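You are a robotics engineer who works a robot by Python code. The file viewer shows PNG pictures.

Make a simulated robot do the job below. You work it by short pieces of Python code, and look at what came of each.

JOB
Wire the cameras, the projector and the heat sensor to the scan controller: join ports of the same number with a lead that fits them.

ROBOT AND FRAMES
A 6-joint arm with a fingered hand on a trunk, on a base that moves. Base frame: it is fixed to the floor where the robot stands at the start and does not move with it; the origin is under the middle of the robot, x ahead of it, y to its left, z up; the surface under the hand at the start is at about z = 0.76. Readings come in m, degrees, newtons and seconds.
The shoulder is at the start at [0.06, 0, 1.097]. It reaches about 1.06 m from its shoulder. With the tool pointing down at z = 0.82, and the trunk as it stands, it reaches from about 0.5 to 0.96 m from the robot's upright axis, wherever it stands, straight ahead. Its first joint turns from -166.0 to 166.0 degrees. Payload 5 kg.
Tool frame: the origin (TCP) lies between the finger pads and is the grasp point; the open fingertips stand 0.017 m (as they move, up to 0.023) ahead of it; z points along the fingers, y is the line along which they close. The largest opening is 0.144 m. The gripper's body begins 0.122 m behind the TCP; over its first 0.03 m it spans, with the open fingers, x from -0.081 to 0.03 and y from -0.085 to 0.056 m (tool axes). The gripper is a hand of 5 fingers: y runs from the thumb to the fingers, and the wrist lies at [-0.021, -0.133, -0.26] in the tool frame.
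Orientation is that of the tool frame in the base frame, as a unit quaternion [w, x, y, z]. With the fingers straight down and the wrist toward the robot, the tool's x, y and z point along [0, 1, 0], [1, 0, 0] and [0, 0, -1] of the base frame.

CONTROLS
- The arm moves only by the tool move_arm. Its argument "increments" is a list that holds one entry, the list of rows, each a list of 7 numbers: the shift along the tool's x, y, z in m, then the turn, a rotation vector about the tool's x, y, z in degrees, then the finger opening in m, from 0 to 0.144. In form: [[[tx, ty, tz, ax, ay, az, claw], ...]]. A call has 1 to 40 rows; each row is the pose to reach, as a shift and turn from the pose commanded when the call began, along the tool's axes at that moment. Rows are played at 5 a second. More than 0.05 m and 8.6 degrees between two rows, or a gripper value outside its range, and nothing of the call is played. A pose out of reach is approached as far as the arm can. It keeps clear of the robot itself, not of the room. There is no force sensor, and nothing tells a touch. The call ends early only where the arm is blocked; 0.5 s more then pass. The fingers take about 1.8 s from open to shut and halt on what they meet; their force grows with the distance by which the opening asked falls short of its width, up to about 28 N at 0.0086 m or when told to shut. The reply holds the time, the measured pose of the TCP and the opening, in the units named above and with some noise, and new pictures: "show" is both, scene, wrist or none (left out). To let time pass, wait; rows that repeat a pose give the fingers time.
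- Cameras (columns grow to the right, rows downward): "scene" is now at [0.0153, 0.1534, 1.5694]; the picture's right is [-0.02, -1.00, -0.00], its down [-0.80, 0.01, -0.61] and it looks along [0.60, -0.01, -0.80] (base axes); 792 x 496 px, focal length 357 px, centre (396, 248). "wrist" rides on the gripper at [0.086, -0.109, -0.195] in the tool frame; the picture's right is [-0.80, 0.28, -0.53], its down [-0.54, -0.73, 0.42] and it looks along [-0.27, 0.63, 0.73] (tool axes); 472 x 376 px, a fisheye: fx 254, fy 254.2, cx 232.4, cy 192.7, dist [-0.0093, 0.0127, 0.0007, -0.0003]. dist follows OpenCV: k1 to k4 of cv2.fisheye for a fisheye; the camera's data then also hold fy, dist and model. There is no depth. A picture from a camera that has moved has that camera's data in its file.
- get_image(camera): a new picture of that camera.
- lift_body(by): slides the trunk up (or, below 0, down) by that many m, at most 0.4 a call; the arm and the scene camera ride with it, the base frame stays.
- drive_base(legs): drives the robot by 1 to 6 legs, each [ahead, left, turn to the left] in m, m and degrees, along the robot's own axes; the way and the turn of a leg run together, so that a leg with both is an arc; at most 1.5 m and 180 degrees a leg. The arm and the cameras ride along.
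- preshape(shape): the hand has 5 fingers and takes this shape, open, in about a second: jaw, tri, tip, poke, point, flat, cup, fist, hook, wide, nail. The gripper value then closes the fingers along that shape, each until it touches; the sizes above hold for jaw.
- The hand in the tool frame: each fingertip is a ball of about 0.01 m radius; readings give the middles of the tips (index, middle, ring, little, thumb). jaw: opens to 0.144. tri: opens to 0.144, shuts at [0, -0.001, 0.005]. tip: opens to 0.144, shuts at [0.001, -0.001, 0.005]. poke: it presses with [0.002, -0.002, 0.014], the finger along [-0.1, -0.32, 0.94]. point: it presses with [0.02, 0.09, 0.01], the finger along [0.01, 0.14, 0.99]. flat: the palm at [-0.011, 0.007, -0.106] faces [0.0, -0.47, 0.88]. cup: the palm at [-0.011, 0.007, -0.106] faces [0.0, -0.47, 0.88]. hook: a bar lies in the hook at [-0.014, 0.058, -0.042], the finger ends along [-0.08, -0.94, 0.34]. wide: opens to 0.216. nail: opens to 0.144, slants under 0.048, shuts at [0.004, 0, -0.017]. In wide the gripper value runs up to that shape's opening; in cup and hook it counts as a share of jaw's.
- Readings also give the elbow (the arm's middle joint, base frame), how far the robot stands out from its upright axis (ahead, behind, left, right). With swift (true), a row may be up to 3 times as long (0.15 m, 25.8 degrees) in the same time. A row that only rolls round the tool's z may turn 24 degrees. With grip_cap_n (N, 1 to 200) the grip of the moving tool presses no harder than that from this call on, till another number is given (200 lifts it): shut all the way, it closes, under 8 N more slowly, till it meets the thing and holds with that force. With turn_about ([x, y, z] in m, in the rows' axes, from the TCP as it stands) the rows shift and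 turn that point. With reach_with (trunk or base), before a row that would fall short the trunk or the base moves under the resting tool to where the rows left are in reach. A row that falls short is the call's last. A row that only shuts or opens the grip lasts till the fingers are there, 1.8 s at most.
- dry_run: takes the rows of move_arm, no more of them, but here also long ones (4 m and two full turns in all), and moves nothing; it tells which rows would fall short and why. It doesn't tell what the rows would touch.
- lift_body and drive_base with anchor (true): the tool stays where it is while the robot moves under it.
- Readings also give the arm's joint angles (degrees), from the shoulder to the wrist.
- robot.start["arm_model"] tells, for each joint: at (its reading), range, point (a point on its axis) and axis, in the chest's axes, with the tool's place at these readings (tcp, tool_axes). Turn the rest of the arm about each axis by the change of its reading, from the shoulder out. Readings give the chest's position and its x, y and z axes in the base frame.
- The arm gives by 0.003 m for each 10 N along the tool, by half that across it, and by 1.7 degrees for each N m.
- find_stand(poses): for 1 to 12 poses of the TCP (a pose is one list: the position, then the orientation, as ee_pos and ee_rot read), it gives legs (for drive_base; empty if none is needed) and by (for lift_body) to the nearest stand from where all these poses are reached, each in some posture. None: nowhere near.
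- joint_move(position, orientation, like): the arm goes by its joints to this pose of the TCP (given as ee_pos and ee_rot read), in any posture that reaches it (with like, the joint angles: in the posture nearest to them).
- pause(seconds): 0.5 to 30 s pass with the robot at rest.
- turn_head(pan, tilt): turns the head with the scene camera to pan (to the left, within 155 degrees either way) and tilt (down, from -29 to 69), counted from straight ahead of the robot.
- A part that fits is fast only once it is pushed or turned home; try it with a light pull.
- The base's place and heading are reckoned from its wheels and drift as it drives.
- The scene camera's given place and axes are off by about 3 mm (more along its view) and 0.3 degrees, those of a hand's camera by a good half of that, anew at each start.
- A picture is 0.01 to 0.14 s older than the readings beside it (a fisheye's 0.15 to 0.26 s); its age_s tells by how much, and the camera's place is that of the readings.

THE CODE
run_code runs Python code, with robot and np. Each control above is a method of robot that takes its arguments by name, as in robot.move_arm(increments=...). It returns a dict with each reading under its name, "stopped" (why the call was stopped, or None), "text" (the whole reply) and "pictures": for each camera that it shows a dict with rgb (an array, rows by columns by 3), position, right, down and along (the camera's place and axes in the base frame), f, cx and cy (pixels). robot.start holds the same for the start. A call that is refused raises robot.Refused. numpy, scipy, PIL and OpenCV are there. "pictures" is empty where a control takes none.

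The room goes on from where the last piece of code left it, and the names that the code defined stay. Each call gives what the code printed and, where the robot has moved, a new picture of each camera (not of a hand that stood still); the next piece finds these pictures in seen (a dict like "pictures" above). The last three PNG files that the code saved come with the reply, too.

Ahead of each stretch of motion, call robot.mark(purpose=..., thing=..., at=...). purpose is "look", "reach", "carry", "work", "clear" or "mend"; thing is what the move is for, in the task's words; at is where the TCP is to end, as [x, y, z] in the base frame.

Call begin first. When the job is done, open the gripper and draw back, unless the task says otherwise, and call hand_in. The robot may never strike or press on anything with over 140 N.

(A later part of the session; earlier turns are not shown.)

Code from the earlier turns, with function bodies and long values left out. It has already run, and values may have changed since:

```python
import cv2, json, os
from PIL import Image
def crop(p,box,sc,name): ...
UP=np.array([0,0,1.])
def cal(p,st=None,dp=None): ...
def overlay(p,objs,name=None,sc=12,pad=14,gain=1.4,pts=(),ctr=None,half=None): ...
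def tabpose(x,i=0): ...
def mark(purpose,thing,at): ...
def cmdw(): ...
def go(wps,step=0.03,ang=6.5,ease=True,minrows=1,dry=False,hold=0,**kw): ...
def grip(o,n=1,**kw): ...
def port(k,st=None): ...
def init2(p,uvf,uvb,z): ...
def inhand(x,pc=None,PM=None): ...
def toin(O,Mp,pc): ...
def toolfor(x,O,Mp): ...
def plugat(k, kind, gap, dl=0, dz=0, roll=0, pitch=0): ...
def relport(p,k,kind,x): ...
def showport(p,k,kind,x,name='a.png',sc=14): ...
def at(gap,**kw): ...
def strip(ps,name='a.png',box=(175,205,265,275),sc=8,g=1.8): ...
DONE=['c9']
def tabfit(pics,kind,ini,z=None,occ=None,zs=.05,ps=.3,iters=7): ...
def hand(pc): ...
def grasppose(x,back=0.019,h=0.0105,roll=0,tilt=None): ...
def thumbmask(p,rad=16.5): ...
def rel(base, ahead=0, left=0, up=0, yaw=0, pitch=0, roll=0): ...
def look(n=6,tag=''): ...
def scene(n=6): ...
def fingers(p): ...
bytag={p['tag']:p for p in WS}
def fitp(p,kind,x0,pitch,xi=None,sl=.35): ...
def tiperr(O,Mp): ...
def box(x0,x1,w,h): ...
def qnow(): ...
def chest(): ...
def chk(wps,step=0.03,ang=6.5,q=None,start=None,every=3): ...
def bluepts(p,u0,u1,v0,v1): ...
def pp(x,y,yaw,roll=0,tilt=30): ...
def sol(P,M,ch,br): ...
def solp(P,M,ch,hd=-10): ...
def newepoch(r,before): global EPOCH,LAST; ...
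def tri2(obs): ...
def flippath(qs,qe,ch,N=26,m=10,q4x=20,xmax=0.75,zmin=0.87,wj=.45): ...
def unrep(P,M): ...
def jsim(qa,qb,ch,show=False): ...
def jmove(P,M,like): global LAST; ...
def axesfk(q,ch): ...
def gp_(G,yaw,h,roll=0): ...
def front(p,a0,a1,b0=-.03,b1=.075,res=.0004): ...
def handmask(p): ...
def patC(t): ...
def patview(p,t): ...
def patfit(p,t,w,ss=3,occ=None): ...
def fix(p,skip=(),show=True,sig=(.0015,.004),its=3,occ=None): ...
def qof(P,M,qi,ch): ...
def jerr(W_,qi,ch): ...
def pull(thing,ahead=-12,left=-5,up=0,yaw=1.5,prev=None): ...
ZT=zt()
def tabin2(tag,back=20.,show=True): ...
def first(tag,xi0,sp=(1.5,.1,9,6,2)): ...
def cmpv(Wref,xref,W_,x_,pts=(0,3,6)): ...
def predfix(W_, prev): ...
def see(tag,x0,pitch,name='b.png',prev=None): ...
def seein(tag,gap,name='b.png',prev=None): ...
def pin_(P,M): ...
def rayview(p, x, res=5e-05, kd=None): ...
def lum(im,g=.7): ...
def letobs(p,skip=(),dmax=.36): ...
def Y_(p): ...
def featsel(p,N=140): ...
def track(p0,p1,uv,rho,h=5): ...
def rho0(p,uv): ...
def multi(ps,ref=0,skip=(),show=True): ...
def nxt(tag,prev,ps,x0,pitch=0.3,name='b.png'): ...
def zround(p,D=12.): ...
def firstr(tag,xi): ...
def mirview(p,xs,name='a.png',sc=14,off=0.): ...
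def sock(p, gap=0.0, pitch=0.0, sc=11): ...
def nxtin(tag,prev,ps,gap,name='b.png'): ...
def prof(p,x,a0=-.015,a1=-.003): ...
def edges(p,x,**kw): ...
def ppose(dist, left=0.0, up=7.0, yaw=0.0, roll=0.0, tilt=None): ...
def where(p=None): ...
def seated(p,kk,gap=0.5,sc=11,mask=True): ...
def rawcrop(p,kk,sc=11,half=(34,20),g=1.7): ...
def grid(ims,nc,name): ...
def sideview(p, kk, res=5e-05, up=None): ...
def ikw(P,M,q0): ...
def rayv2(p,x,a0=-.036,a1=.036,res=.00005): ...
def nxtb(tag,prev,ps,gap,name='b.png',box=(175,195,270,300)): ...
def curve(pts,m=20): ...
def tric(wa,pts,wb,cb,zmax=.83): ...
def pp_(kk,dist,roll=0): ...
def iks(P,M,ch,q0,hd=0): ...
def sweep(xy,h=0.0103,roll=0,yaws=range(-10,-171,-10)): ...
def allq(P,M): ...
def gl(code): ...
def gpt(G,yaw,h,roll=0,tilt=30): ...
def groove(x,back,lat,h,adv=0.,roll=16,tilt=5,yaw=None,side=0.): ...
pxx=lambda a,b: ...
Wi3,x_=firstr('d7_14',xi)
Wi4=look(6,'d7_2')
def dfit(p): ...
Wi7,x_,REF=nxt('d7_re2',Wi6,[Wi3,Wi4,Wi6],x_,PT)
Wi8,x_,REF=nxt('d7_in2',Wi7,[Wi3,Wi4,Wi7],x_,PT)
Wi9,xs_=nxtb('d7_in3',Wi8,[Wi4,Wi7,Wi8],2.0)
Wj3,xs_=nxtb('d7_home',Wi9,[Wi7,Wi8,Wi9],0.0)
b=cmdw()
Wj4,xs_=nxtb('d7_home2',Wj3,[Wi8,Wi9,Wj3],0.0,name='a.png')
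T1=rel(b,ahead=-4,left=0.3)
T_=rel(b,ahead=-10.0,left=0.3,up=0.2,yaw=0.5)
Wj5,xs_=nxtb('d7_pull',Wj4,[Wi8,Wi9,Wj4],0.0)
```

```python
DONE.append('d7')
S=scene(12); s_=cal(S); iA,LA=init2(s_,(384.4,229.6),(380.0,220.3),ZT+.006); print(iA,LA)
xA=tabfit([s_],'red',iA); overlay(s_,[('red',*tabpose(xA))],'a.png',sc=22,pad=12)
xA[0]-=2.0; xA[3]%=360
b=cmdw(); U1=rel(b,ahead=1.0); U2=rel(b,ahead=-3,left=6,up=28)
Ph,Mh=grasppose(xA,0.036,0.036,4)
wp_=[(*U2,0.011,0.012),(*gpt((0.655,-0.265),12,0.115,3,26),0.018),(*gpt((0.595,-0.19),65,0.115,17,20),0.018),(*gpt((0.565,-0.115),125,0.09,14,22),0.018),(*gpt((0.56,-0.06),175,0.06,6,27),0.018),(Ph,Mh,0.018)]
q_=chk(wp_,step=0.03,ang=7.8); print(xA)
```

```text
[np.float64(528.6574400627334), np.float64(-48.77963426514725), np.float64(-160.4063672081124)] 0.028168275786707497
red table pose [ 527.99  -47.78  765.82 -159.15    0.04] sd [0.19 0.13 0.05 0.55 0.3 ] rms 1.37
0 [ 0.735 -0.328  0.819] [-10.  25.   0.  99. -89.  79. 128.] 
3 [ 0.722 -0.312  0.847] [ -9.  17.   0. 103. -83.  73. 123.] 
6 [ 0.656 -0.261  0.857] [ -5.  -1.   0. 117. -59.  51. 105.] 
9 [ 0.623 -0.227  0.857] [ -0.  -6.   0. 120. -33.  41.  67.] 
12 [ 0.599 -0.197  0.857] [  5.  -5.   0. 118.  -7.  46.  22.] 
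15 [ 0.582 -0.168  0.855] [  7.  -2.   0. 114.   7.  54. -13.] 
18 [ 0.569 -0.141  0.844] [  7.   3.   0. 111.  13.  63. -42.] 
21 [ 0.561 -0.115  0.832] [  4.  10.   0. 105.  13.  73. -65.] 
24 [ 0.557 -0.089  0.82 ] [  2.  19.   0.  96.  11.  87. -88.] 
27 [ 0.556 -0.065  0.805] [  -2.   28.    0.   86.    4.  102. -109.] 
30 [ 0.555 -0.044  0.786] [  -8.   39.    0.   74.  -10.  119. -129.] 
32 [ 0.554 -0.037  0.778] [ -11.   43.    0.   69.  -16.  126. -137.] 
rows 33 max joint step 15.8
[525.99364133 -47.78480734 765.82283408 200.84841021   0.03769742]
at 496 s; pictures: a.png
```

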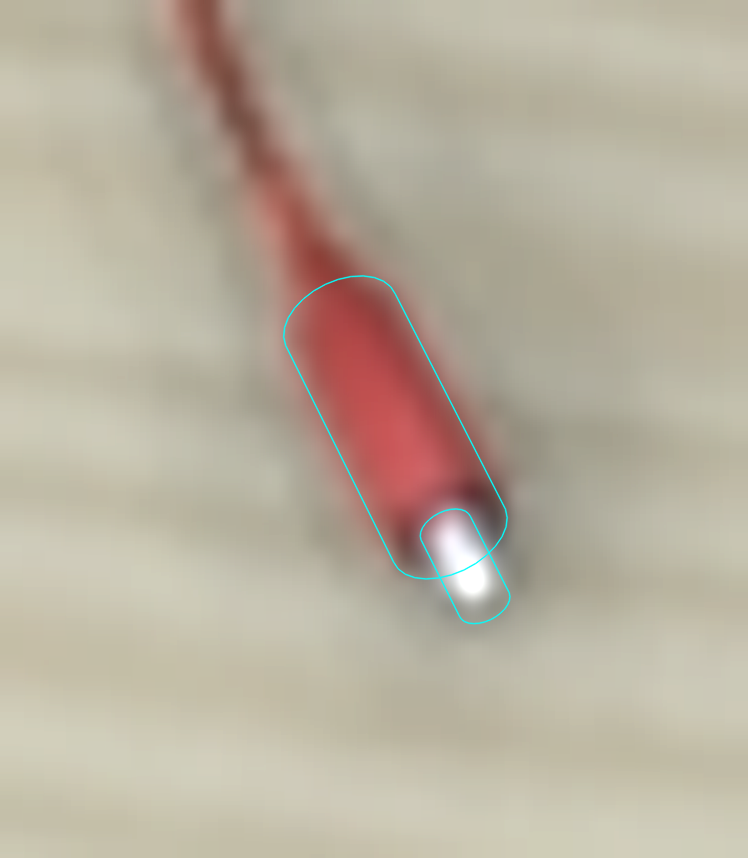

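```python
mark('clear','red lead 7',U2[0])
go([(*U1,0.011)],grip_cap_n=200)
mark('reach','red lead 7',grasppose(xA,0.022,0.0108,4)[0])
go(wp_,step=0.03,ang=7.8)
Wj6=look(6,'r3a_pre'); w_=cal(Wj6)
xA2=tabfit([w_],'red',xA[[0,1,3]],occ=[thumbmask(Wj6)])
overlay(w_,[('red',*tabpose(xA2))],'b.png',sc=12); print(((hand(w_)[0]-cmdw()[0])*1e3).round(1))
S=scene(8); crop(S,(340,110,560,280),5.5,'a.png')
```

```text
t 497.0 stopped None pos [0.7331, -0.3333, 0.8128] open 0.0075 tips [0.0054, 0.0142, -0.0146] [0.0048, -0.0172, -0.0172] q [-10.3, 25.3, 0.0, 99.0, -89.3, 79.3, 128.9] trunk [-0.293, 0.297]
  meas-cmd mm [-2.1  2.3 -0.2] deg [0.07 0.25 0.04]
t 504.1 stopped None pos [0.5527, -0.0429, 0.7768] open 0.0179 tips [0.0044, 0.0193, -0.0156] [0.0032, -0.0198, -0.0185] q [-11.1, 42.3, 0.0, 69.7, -15.8, 125.5, -136.8] trunk [-0.293, 0.297]
  meas-cmd mm [-2.8  0.3 -1.4] deg [-0.01  0.23  0.48]
red table pose [529.16 -50.84 765.83 200.62  -0.13] sd [0.06 0.07 0.05 0.38 0.31] rms 0.57
[-3.1 -0.2 -1.5]
at 504 s; pictures: scene, wrist, b.png, a.png
```

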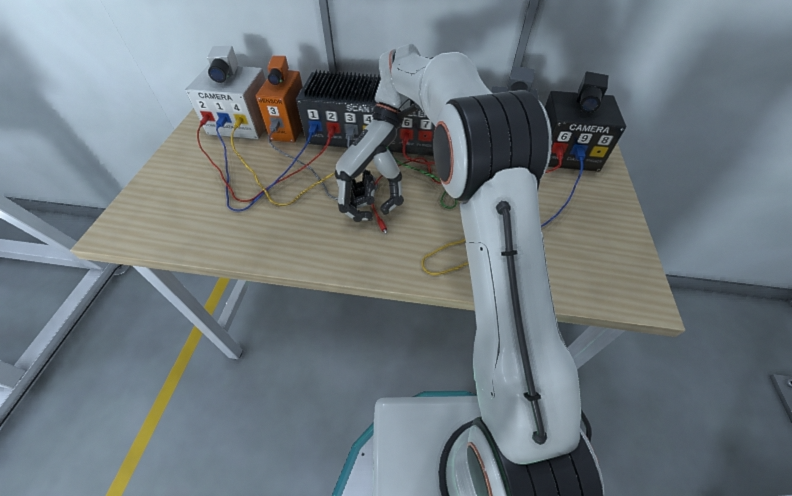

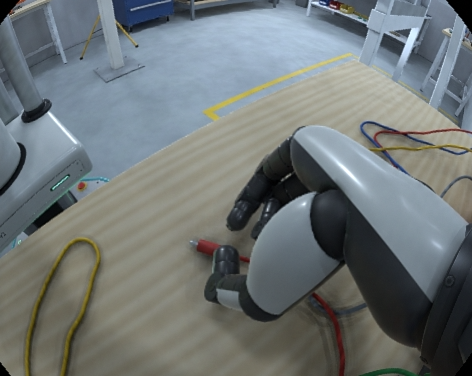

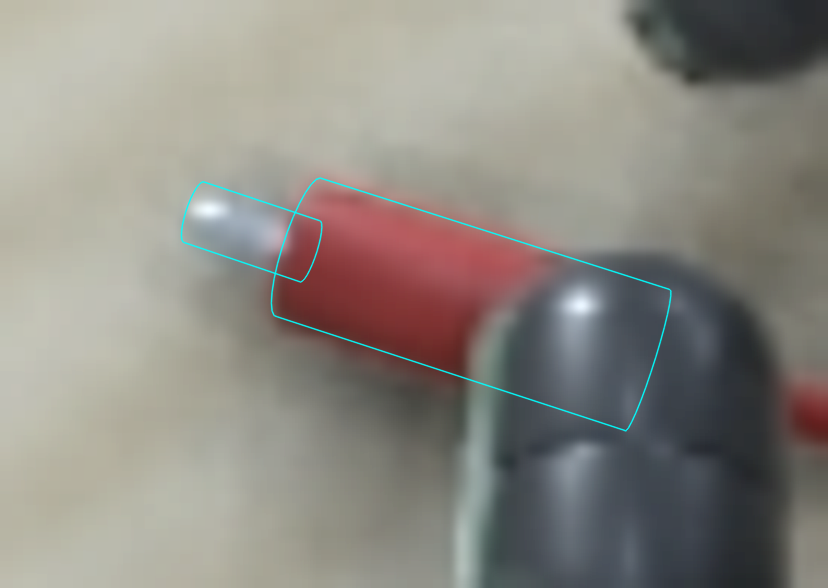

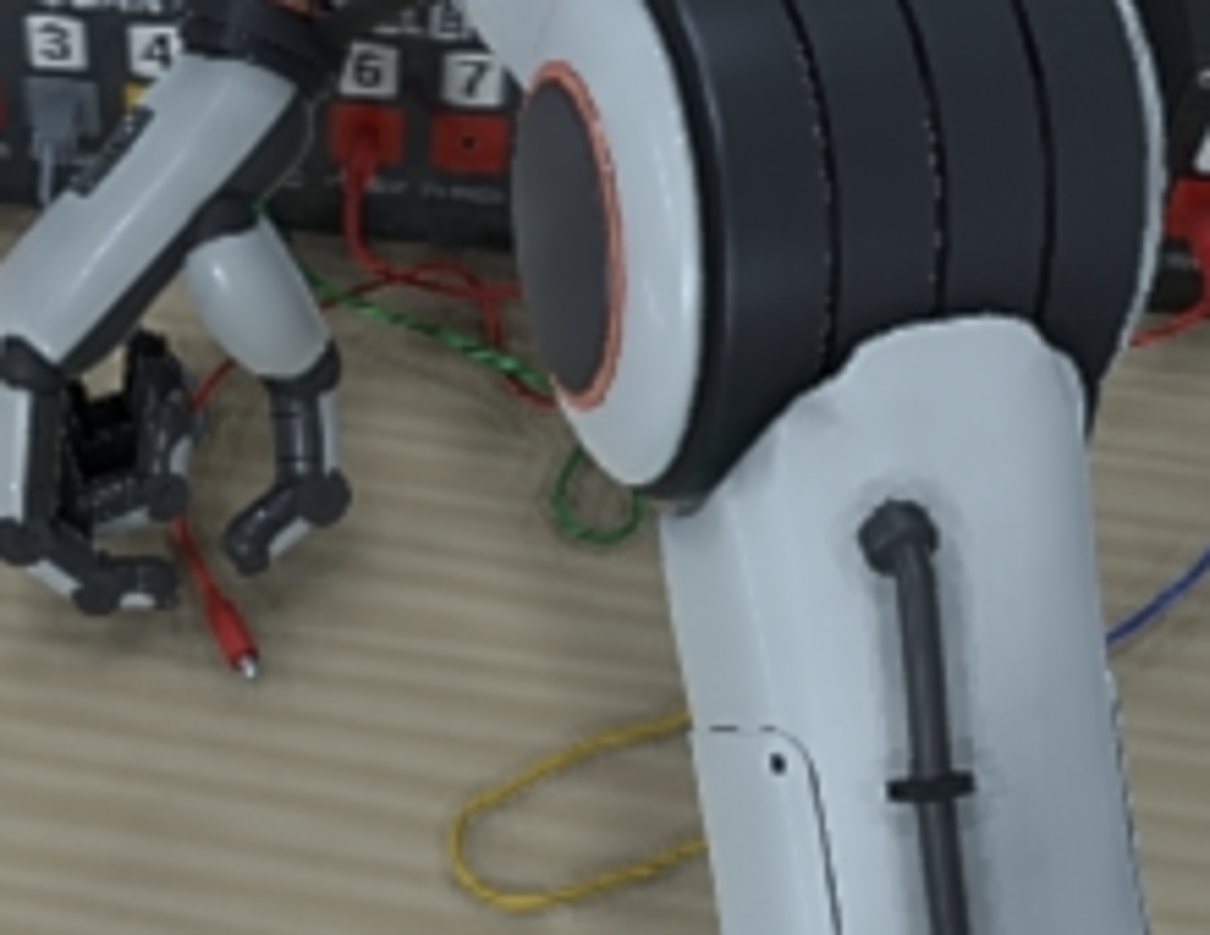

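```python
Pg,Mg=grasppose(xA2,0.0225,0.0098,4); Pg=Pg+np.array([0.0012,-0.0008,0])
go([(Pg+[0,0,.010],Mg,0.018),(Pg,Mg,0.018,0.005)],step=0.01,hold=1)
Wj7=look(6,'r3a_down'); w_=cal(Wj7)
xg3_=tabfit([w_],'red',xA2[[0,1,3]],occ=[thumbmask(Wj7)],iters=9)
print('in hand',toin(*tabpose(xg3_),w_).round(2),fingers(Wj7))
overlay(w_,[('red',*tabpose(xg3_))],'b.png',sc=12)
S=scene(10); crop(S,(335,160,425,250),10,'a.png')
```

```text
t 506.1 stopped None pos [0.5441, -0.0496, 0.7564] open 0.0178 tips [0.0044, 0.0179, -0.0171] [0.0032, -0.0198, -0.0185] q [-10.2, 42.1, 0.0, 73.5, -13.1, 121.0, -136.1] trunk [-0.293, 0.297]
  meas-cmd mm [-3.2  2.3  4.4] deg [ 0.39  0.33 -0.03]
red table pose [528.87 -49.58 765.82 201.68  -0.05] sd [0.05 0.06 0.05 0.24 0.29] rms 0.65
in hand [20.85 -1.04 -7.84  0.87 -0.19 -3.57] (array([226.8436566 , 260.88321329]), array([234.36389822, 223.10794712]))
at 506 s; pictures: scene, wrist, b.png, a.png
```

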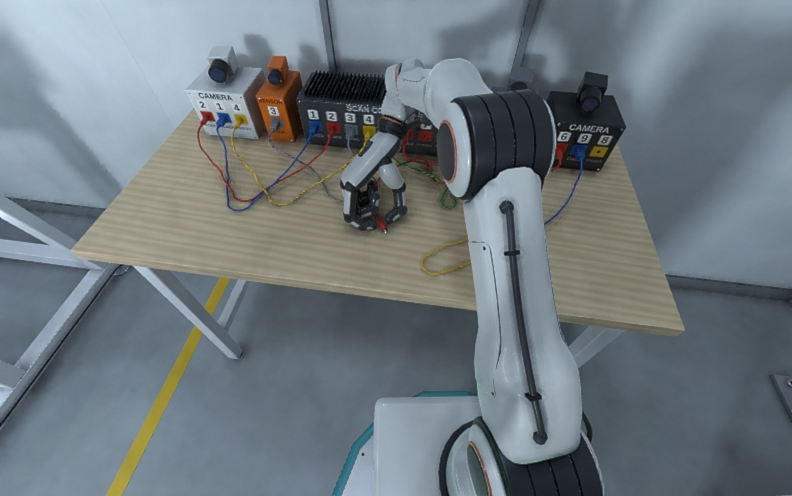

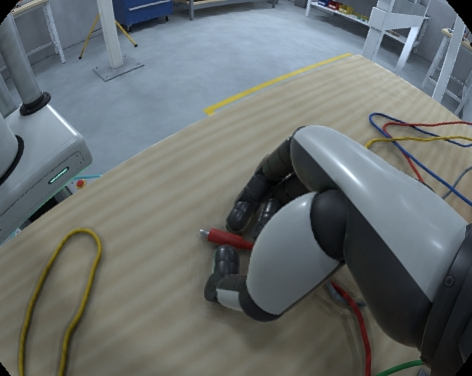

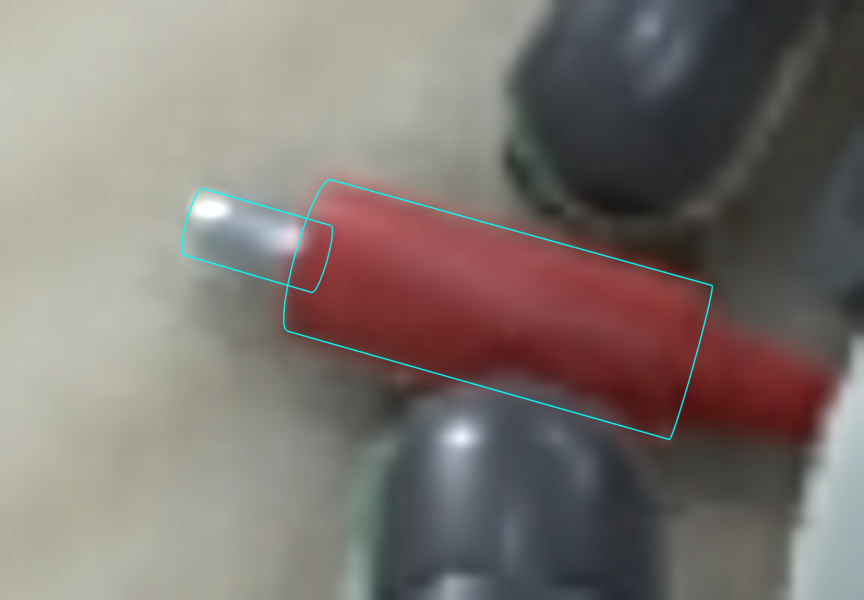

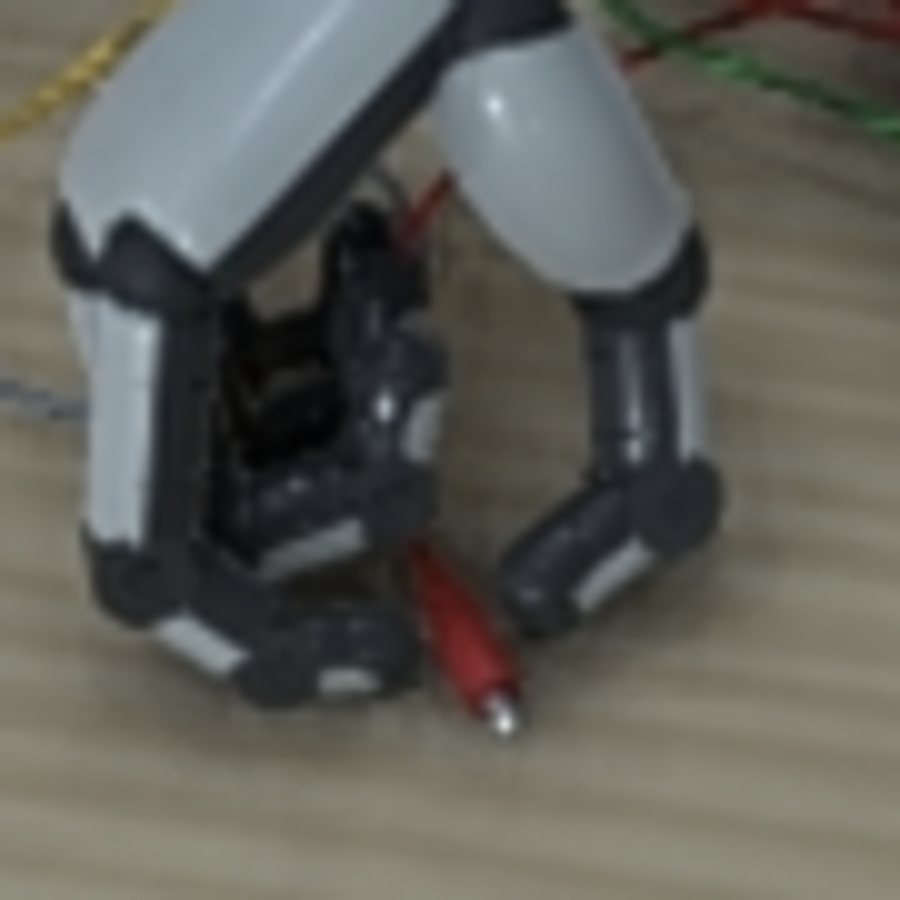

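```python
grip(0.0,grip_cap_n=13)
Wj8=look(6,'r3a_shut'); w_=cal(Wj8); O_,Mp_=inhand([21,0,-7,0,0,0],w_)
xg3_=tabfit([w_],'red',[O_[0]*1e3,O_[1]*1e3,201.5],occ=[thumbmask(Wj8)],iters=9)
xi=toin(*tabpose(xg3_),w_); print('in hand',xi.round(2),fingers(Wj8),zround(Wj8))
strip([bytag['r2a_shut'],bytag['r3b_shut'],Wj8],'a.png',box=(195,212,255,262),sc=10,g=2.2)
k='c7'; kind='red'; n=port(k)[1]; lft=np.cross(UP,n); RL=12
xi=np.array([xi[0]+0.5,0.3,-8.5,1.0,0.6,-3.0])
Pp_,Mp_=toolfor(xi,*plugat(k,kind,0.015,roll=RL+xi[5]))
P_,M_=cmdw()
wp_=[(P_+[0,0,0.018],M_,0.0,0.008),(*gpt((0.565,-0.035),165,0.065,8,27),0.0),(*gpt((0.59,-0.045),110,0.10,16,22),0.0),(*gpt((0.625,-0.08),55,0.118,18,22),0.0),(*gpt((0.675,-0.12),10,0.112,14,27),0.0),(Pp_-n*0.016+UP*0.024,Mp_,0.0),(Pp_,Mp_,0.0,0.012)]
q_=chk(wp_,step=0.028,ang=7.2)
```

```text
t 507.4 stopped None pos [0.5455, -0.0491, 0.7552] open 0.0085 tips [0.005, 0.013, -0.0168] [0.0025, -0.0143, -0.0187] q [-10.3, 42.1, 0.0, 73.4, -13.2, 120.9, -135.9] trunk [-0.293, 0.297]
  meas-cmd mm [-1.8  2.8  3.2] deg [0.23 0.11 0.18]
red table pose [530.8  -49.3  765.82 201.68   0.02] sd [0.05 0.06 0.05 0.26 0.29] rms 0.59
in hand [20.3  -0.64 -7.1   1.01 -0.1  -3.8 ] (array([228.55137262, 251.99144876]), array([234.48431516, 225.74227318])) -8.198322999248083
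0 [ 0.546 -0.046  0.756] [ -10.   42.    0.   73.  -14.  121. -136.] 
3 [ 0.547 -0.044  0.779] [  -8.   38.    0.   76.   -9.  118. -128.] 
6 [ 0.557 -0.036  0.801] [  -6.   30.    0.   84.    4.  102. -107.] 
9 [ 0.566 -0.036  0.818] [ -4.  22.   0.  92.  12.  87. -86.] 
12 [ 0.575 -0.039  0.832] [ -3.  15.   0.  99.  15.  74. -63.] 
15 [ 0.586 -0.044  0.842] [ -5.   9.   0. 105.  12.  62. -36.] 
18 [ 0.598 -0.053  0.852] [ -6.   4.   0. 109.   7.  53.  -8.] 
21 [ 0.613 -0.066  0.859] [ -8.   1.   0. 111.  -5.  48.  24.] 
24 [ 0.631 -0.081  0.86 ] [-12.  -0.   0. 112. -22.  48.  59.] 
27 [ 0.654 -0.099  0.858] [-16.   2.   0. 111. -41.  52.  92.] 
30 [ 0.686 -0.12   0.853] [-19.   9.   0. 105. -54.  64. 116.] 
33 [ 0.73  -0.142  0.83 ] [-20.  21.   0.  93. -61.  76. 129.] 
36 [ 0.742 -0.143  0.809] [-19.  23.   0.  92. -61.  74. 130.] 
rows 37 max joint step 12.1
at 507 s; pictures: scene, wrist, a.png
```

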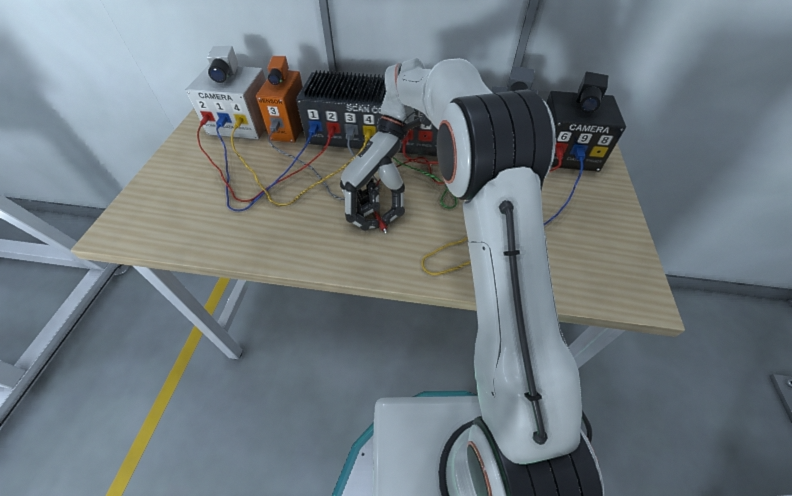

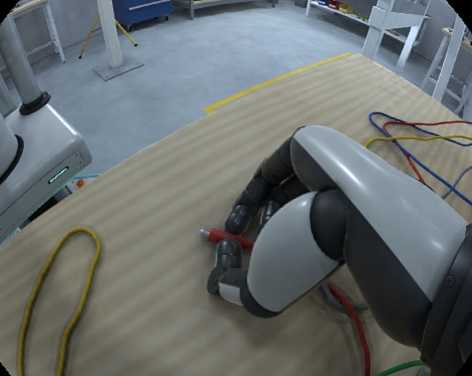

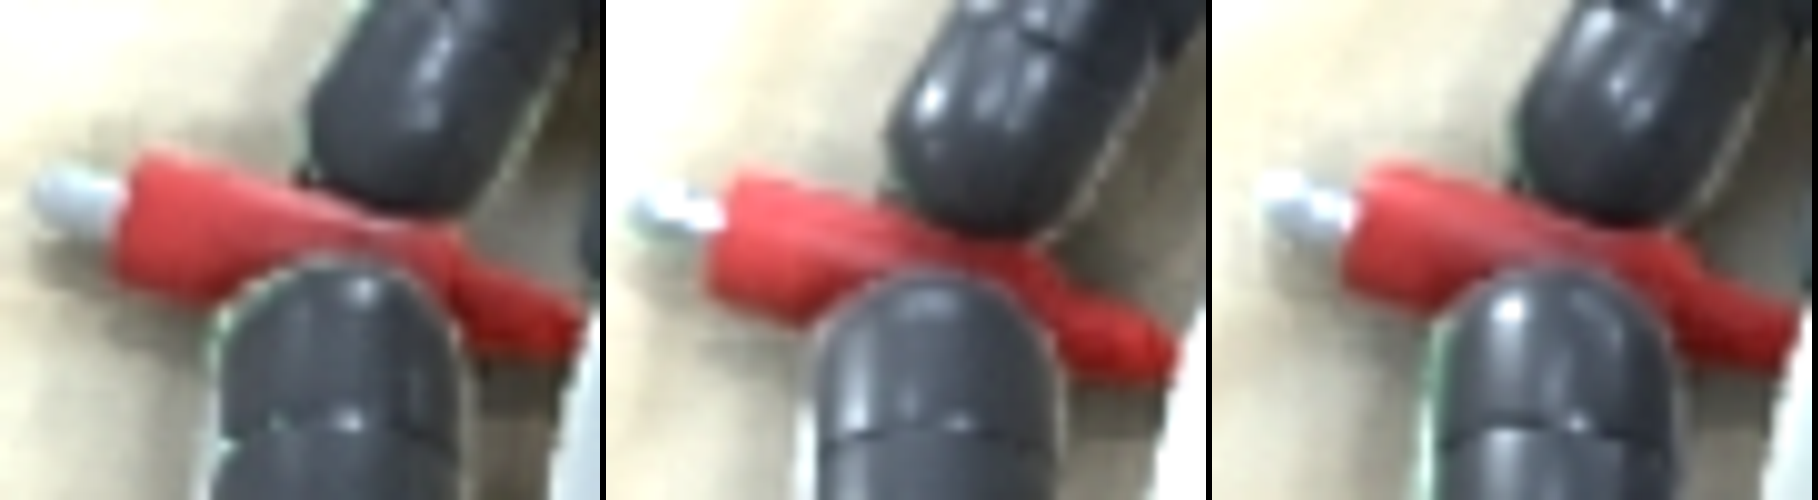

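```python
mark('carry','red lead 7',Pp_)
go(wp_,step=0.028,ang=7.2,hold=1,grip_cap_n=13)
Wk3,x_=firstr('c7_15',xi)
crop(Wk3,(130,40,400,376),3.3,'a.png')
```

```text
t 515.3 stopped None pos [0.7412, -0.1492, 0.8092] open 0.0043 tips [0.0044, 0.0124, -0.0169] [0.0027, -0.0145, -0.0169] q [-19.5, 23.3, 0.0, 92.6, -61.2, 73.8, 130.3] trunk [-0.293, 0.297]
  meas-cmd mm [-0.8  1.7 -0.1] deg [-0.09  0.13  0.39]
(settled after 1 pictures)
fix c7_15 13 dp [-0.94  0.08  1.87] [0.01 0.15 0.1 ] pinch sd [0.03 0.02 0.07] px rms 0.02 []
true-cmd (ahead,left,up) [-1.16  1.08 -0.78] rot [-0.23  0.24  0.14]
tips (ahead,left,up) [[0.9, -13.6, -0.75], [-0.58, 13.3, -1.6]] z from opening -8.62 tip-line yaw 3.1
in hand [20.68  2.61 -7.3   1.49  0.3  -2.99] rms 0.46 du -4.56
in hand [20.88  2.02 -8.3   1.65  0.3  -2.98] rms 0.45 du -4.56
tip: ahead -16.10 left 3.13 up -0.46  ypr [ 0.84 -0.41  8.8 ]
at 516 s; pictures: scene, wrist, b.png, a.png
```

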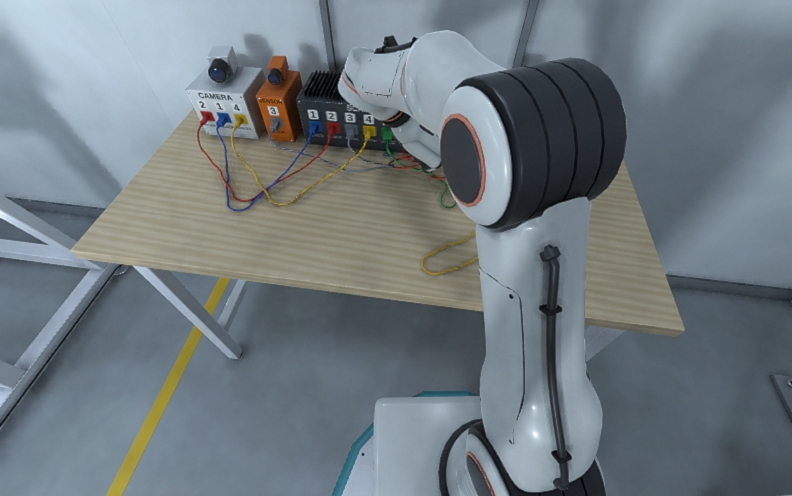

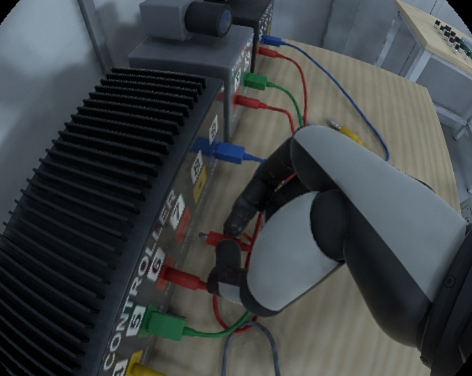

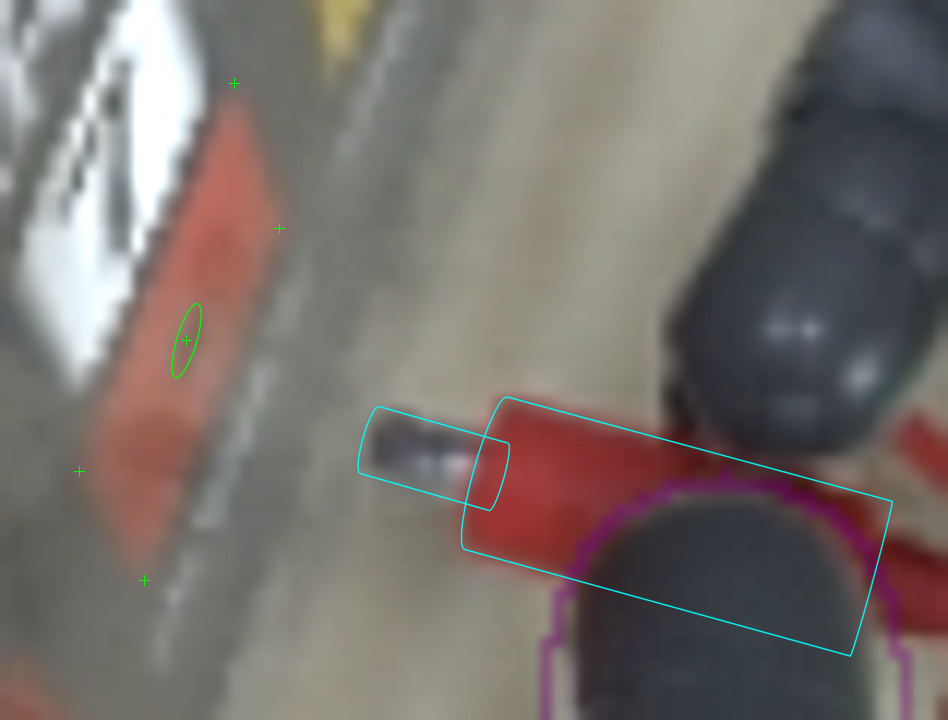

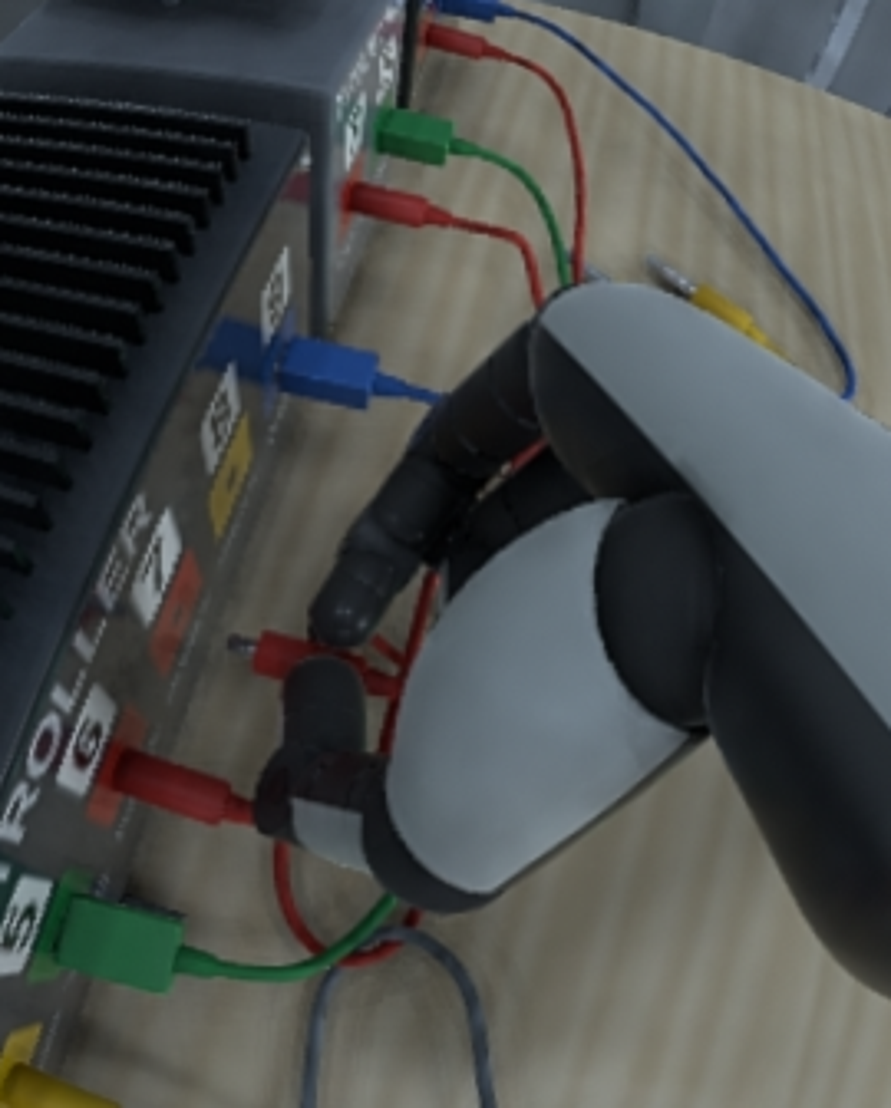

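```python
ims_=[]
for p_ in (bytag['c6_15'],bytag['d6_14'],Wi3,Wk3):
    im_=np.array(Image.fromarray(np.clip(p_['rgb'][215:258,200:252]*2.6,0,255).astype(np.uint8)).resize((52*18,43*18),Image.BICUBIC)); cv2.putText(im_,p_['tag'],(5,25),0,.9,(255,255,0),2); ims_.append(im_)
    g_=p_['rgb'].astype(float); print(p_['tag'],np.round(fingers(p_),2).tolist(),p_['tips'][[0,4]].tolist())
grid(ims_,2,'a.png')
```

```text
c6_15 [[227.15, 251.24], [231.83, 228.51]] [[0.0052, 0.0129, -0.0162], [0.0036, -0.0144, -0.0181]]
d6_14 [[227.33, 251.77], [232.16, 226.5]] [[0.0056, 0.0118, -0.0164], [0.0029, -0.0151, -0.0185]]
d7_14 [[227.25, 251.98], [231.71, 229.78]] [[0.0049, 0.0113, -0.0151], [0.0031, -0.0144, -0.0181]]
c7_15 [[227.03, 251.47], [231.6, 228.51]] [[0.0044, 0.0124, -0.0169], [0.0027, -0.0145, -0.0169]]
at 516 s; pictures: a.png
```

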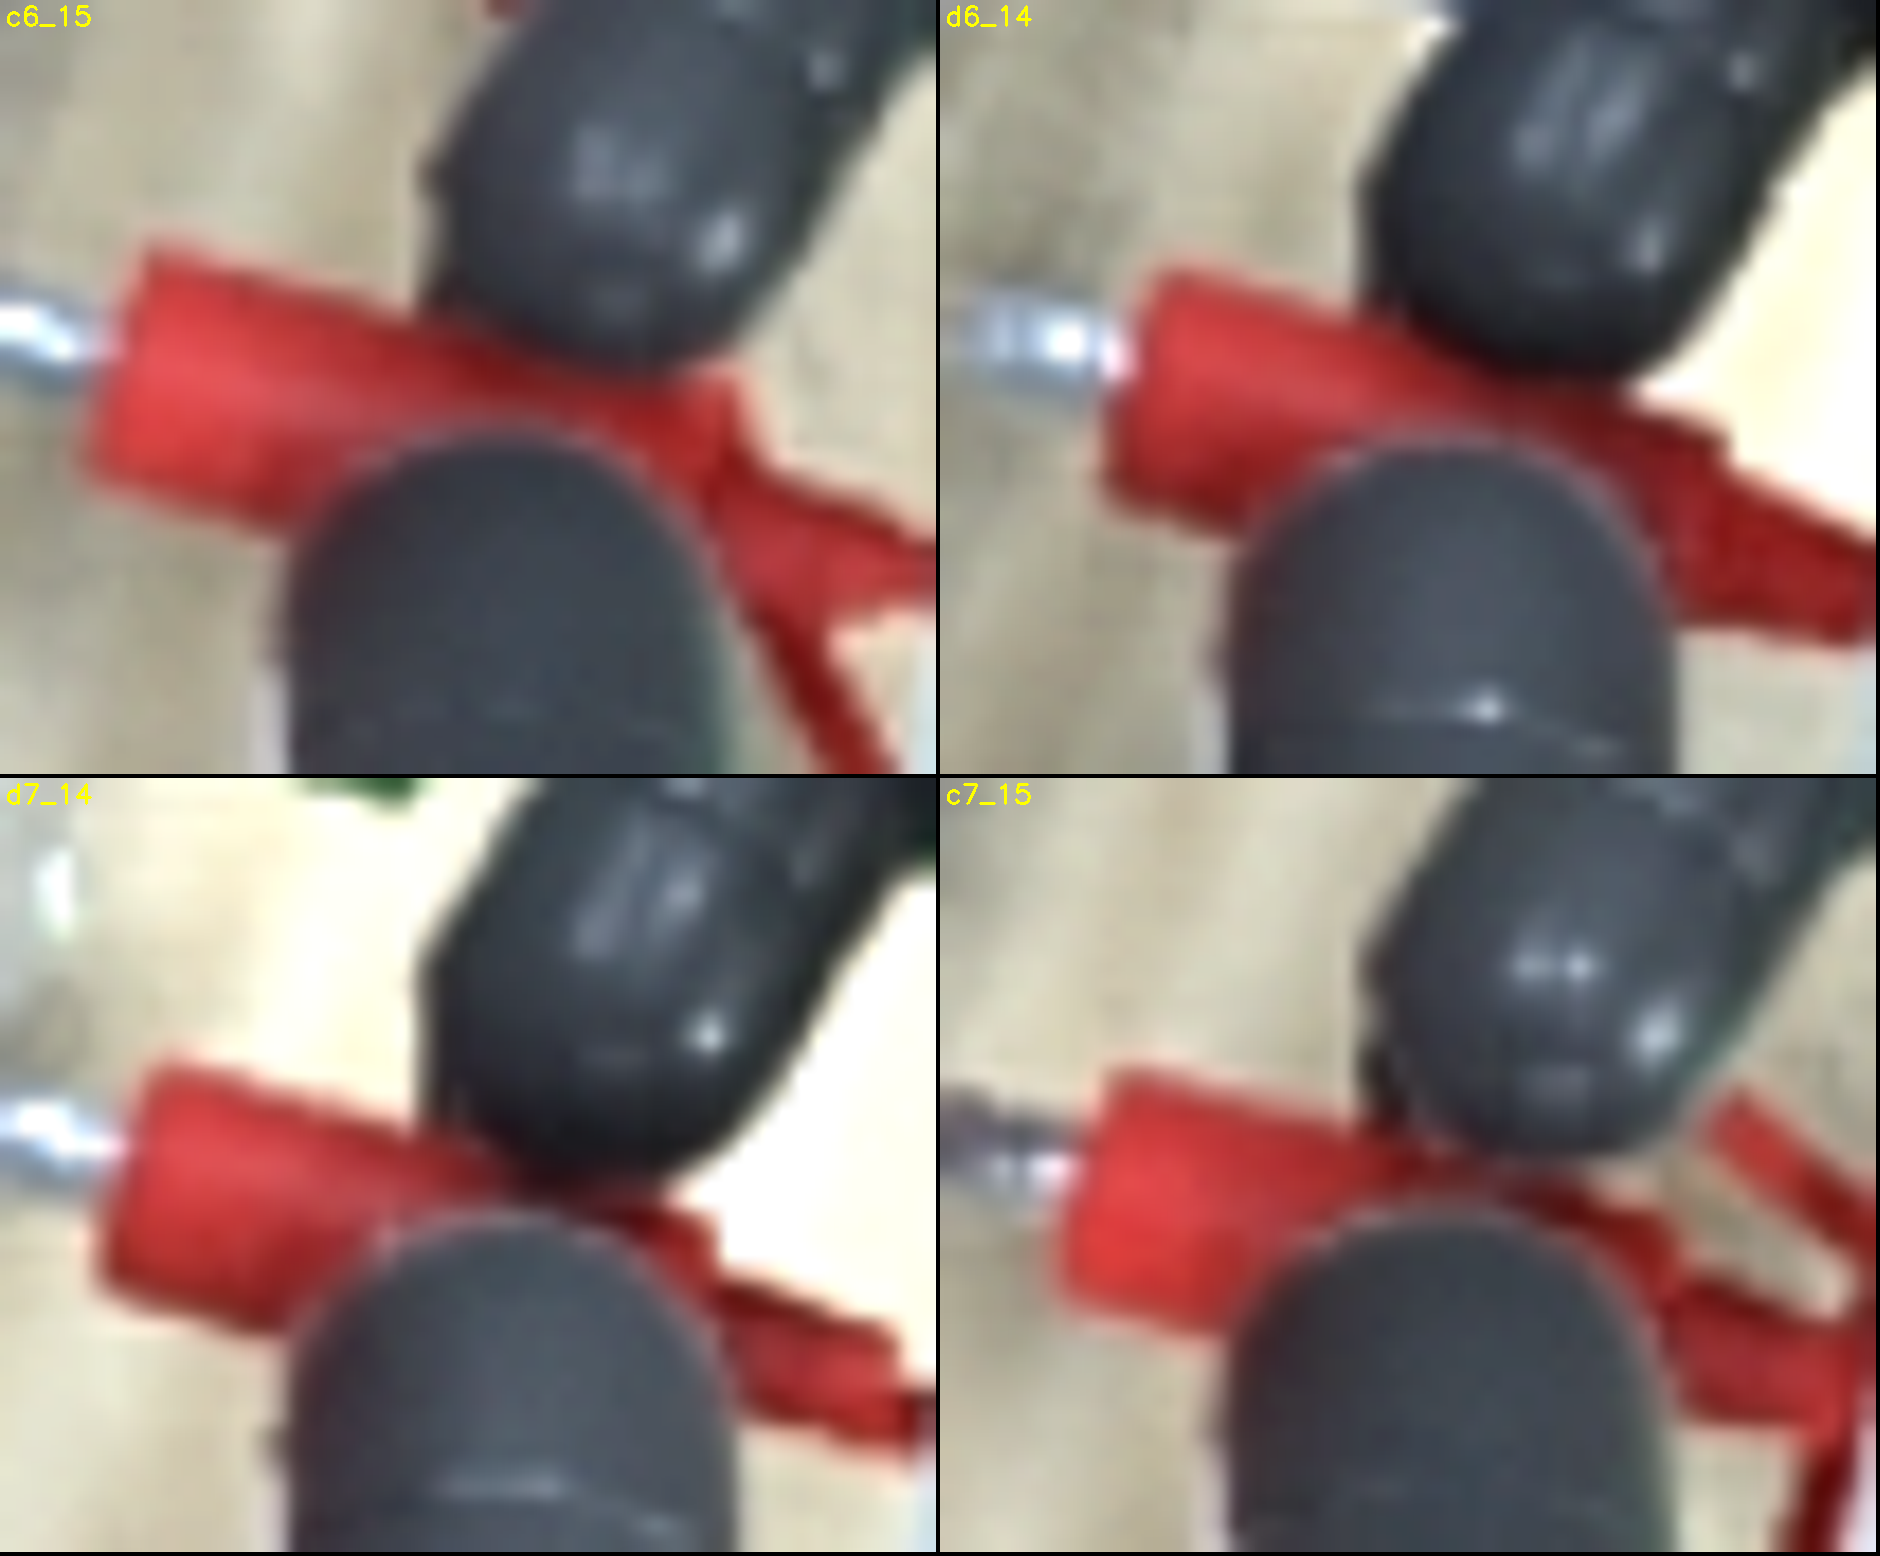

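```python
PT=0.0
x_=fitp(Wk3,kind,np.array([21.3,0.5,-11.0,1.5,PT,-3]),PT,sl=3); O,Mp=relport(Wk3,k,kind,x_); REF=(O,Mp,cmdw())
T_=at(0.002,roll=9); mark('carry','red lead 7',T_[0])
go([(*T_,0.0)],step=0.005,hold=1,grip_cap_n=13)
Wk4=look(6,'c7_2'); predfix(Wk4,Wk3); multi([Wk3,Wk4],ref=1)
x_=fitp(Wk4,kind,x_,PT,sl=3); O,Mp=relport(Wk4,k,kind,x_); showport(Wk4,k,kind,x_,'b.png',sc=12); where(Wk4); where(); crop(Wk4,(140,190,290,330),6,'a.png')
```

```text
in hand [ 21.45   0.53 -11.     1.54  -0.    -2.99] rms 0.45 du -4.56
tip: ahead -15.60 left 2.21 up -3.58  ypr [ 0.79 -0.72  8.79]
t 517.2 stopped None pos [0.7544, -0.1529, 0.811] open 0.0043 tips [0.0044, 0.0124, -0.0169] [0.0027, -0.0145, -0.0169] q [-18.9, 24.8, 0.0, 90.2, -61.7, 74.5, 130.4] trunk [-0.293, 0.297]
  meas-cmd mm [-0.8  2.2 -1.6] deg [-0.29  0.26  0.01]
used [133] med|e| 0.42 letter med 0.40 [12, 11]
c7_15 sd [0.03 0.02 0.06] true-cmd (ahead,left,up) [-1.19  1.07 -0.67] rot [-0.21  0.26  0.17]
c7_2 sd [0.04 0.03 0.07] true-cmd (ahead,left,up) [-1.41  1.01 -1.2 ] rot [-0.43  0.14 -0.14]
in hand [ 21.56   0.56 -11.     1.75  -0.    -2.99] rms 0.65 du -4.85
tip: ahead -2.13 left -0.14 up -0.33  ypr [-0.07  0.15  8.8 ]
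pinch [-33.04  -2.89  10.24] ypr [-1.78 -0.2  11.79]
pinch [-31.63  -3.9   11.44] ypr [-1.64 -0.08 12.22]
at 517 s; pictures: scene, wrist, b.png, a.png
```

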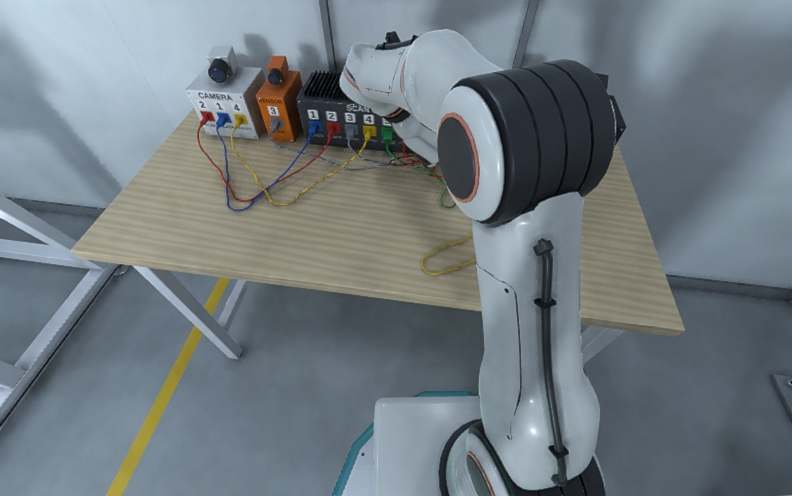

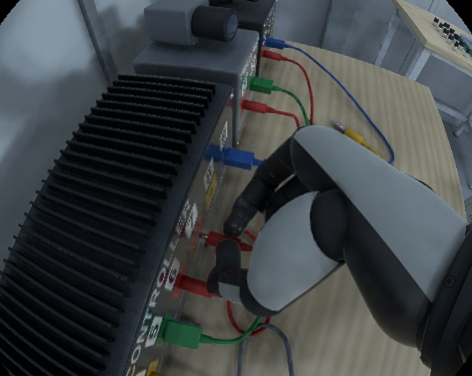

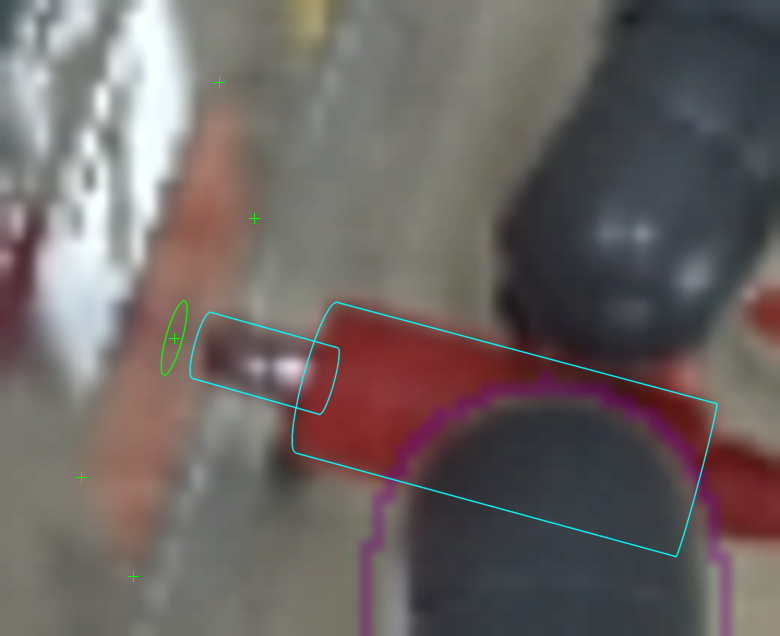

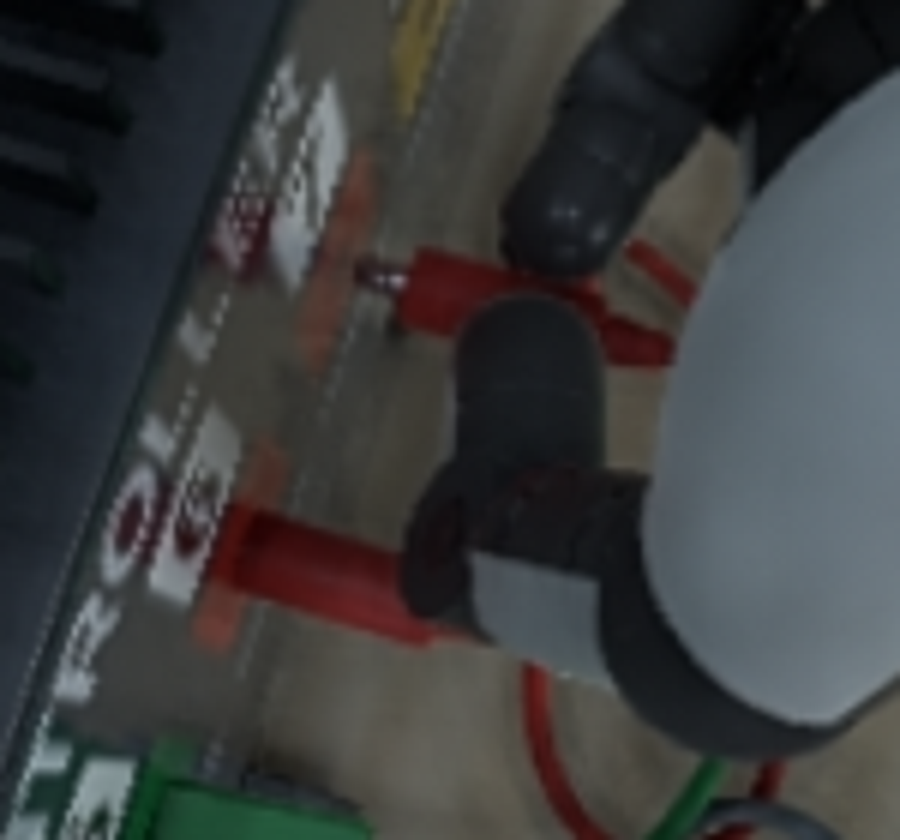

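```python
b=cmdw(); T1=rel(b,ahead=1.0,left=0.15,up=0.4); T_=rel(b,ahead=4.4,left=0.1,up=0.4); mark('work','red lead 7',T_[0])
go([(*T1,0.0),(*T_,0.0)],step=0.0017,grip_cap_n=17)
Wk5,x_,REF=nxt('c7_in',Wk4,[Wk3,Wk4],x_,PT); where(Wk5); where(); print(fingers(Wk4),fingers(Wk5))
```

```text
t 518.9 stopped None pos [0.7571, -0.1533, 0.8118] open 0.0048 tips [0.0044, 0.0124, -0.0169] [0.0036, -0.0138, -0.018] q [-18.8, 25.3, 0.0, 89.4, -61.7, 74.5, 130.1] trunk [-0.293, 0.297]
  meas-cmd mm [-2.4  2.5 -1.2] deg [-0.31  0.15  0.  ]
true-cmd (ahead,left,up) [-2.01  0.87 -1.27] rot [-0.39  0.18 -0.08]
in hand [ 20.99   0.22 -11.     3.17  -0.    -2.97] rms 0.60 du -3.64
tip: ahead 1.07 left 0.26 up 0.06  ypr [1.38 0.41 8.85]
pinch [-29.24  -2.93  10.57] ypr [-1.72 -0.24 11.82]
pinch [-27.23  -3.8   11.84] ypr [-1.64 -0.08 12.22]
(array([227.18463367, 251.51171036]), array([232.03117423, 228.76606509])) (array([227.80888251, 251.60089161]), array([231.44545699, 228.56129233]))
at 519 s; pictures: scene, wrist, b.png, a.png
```

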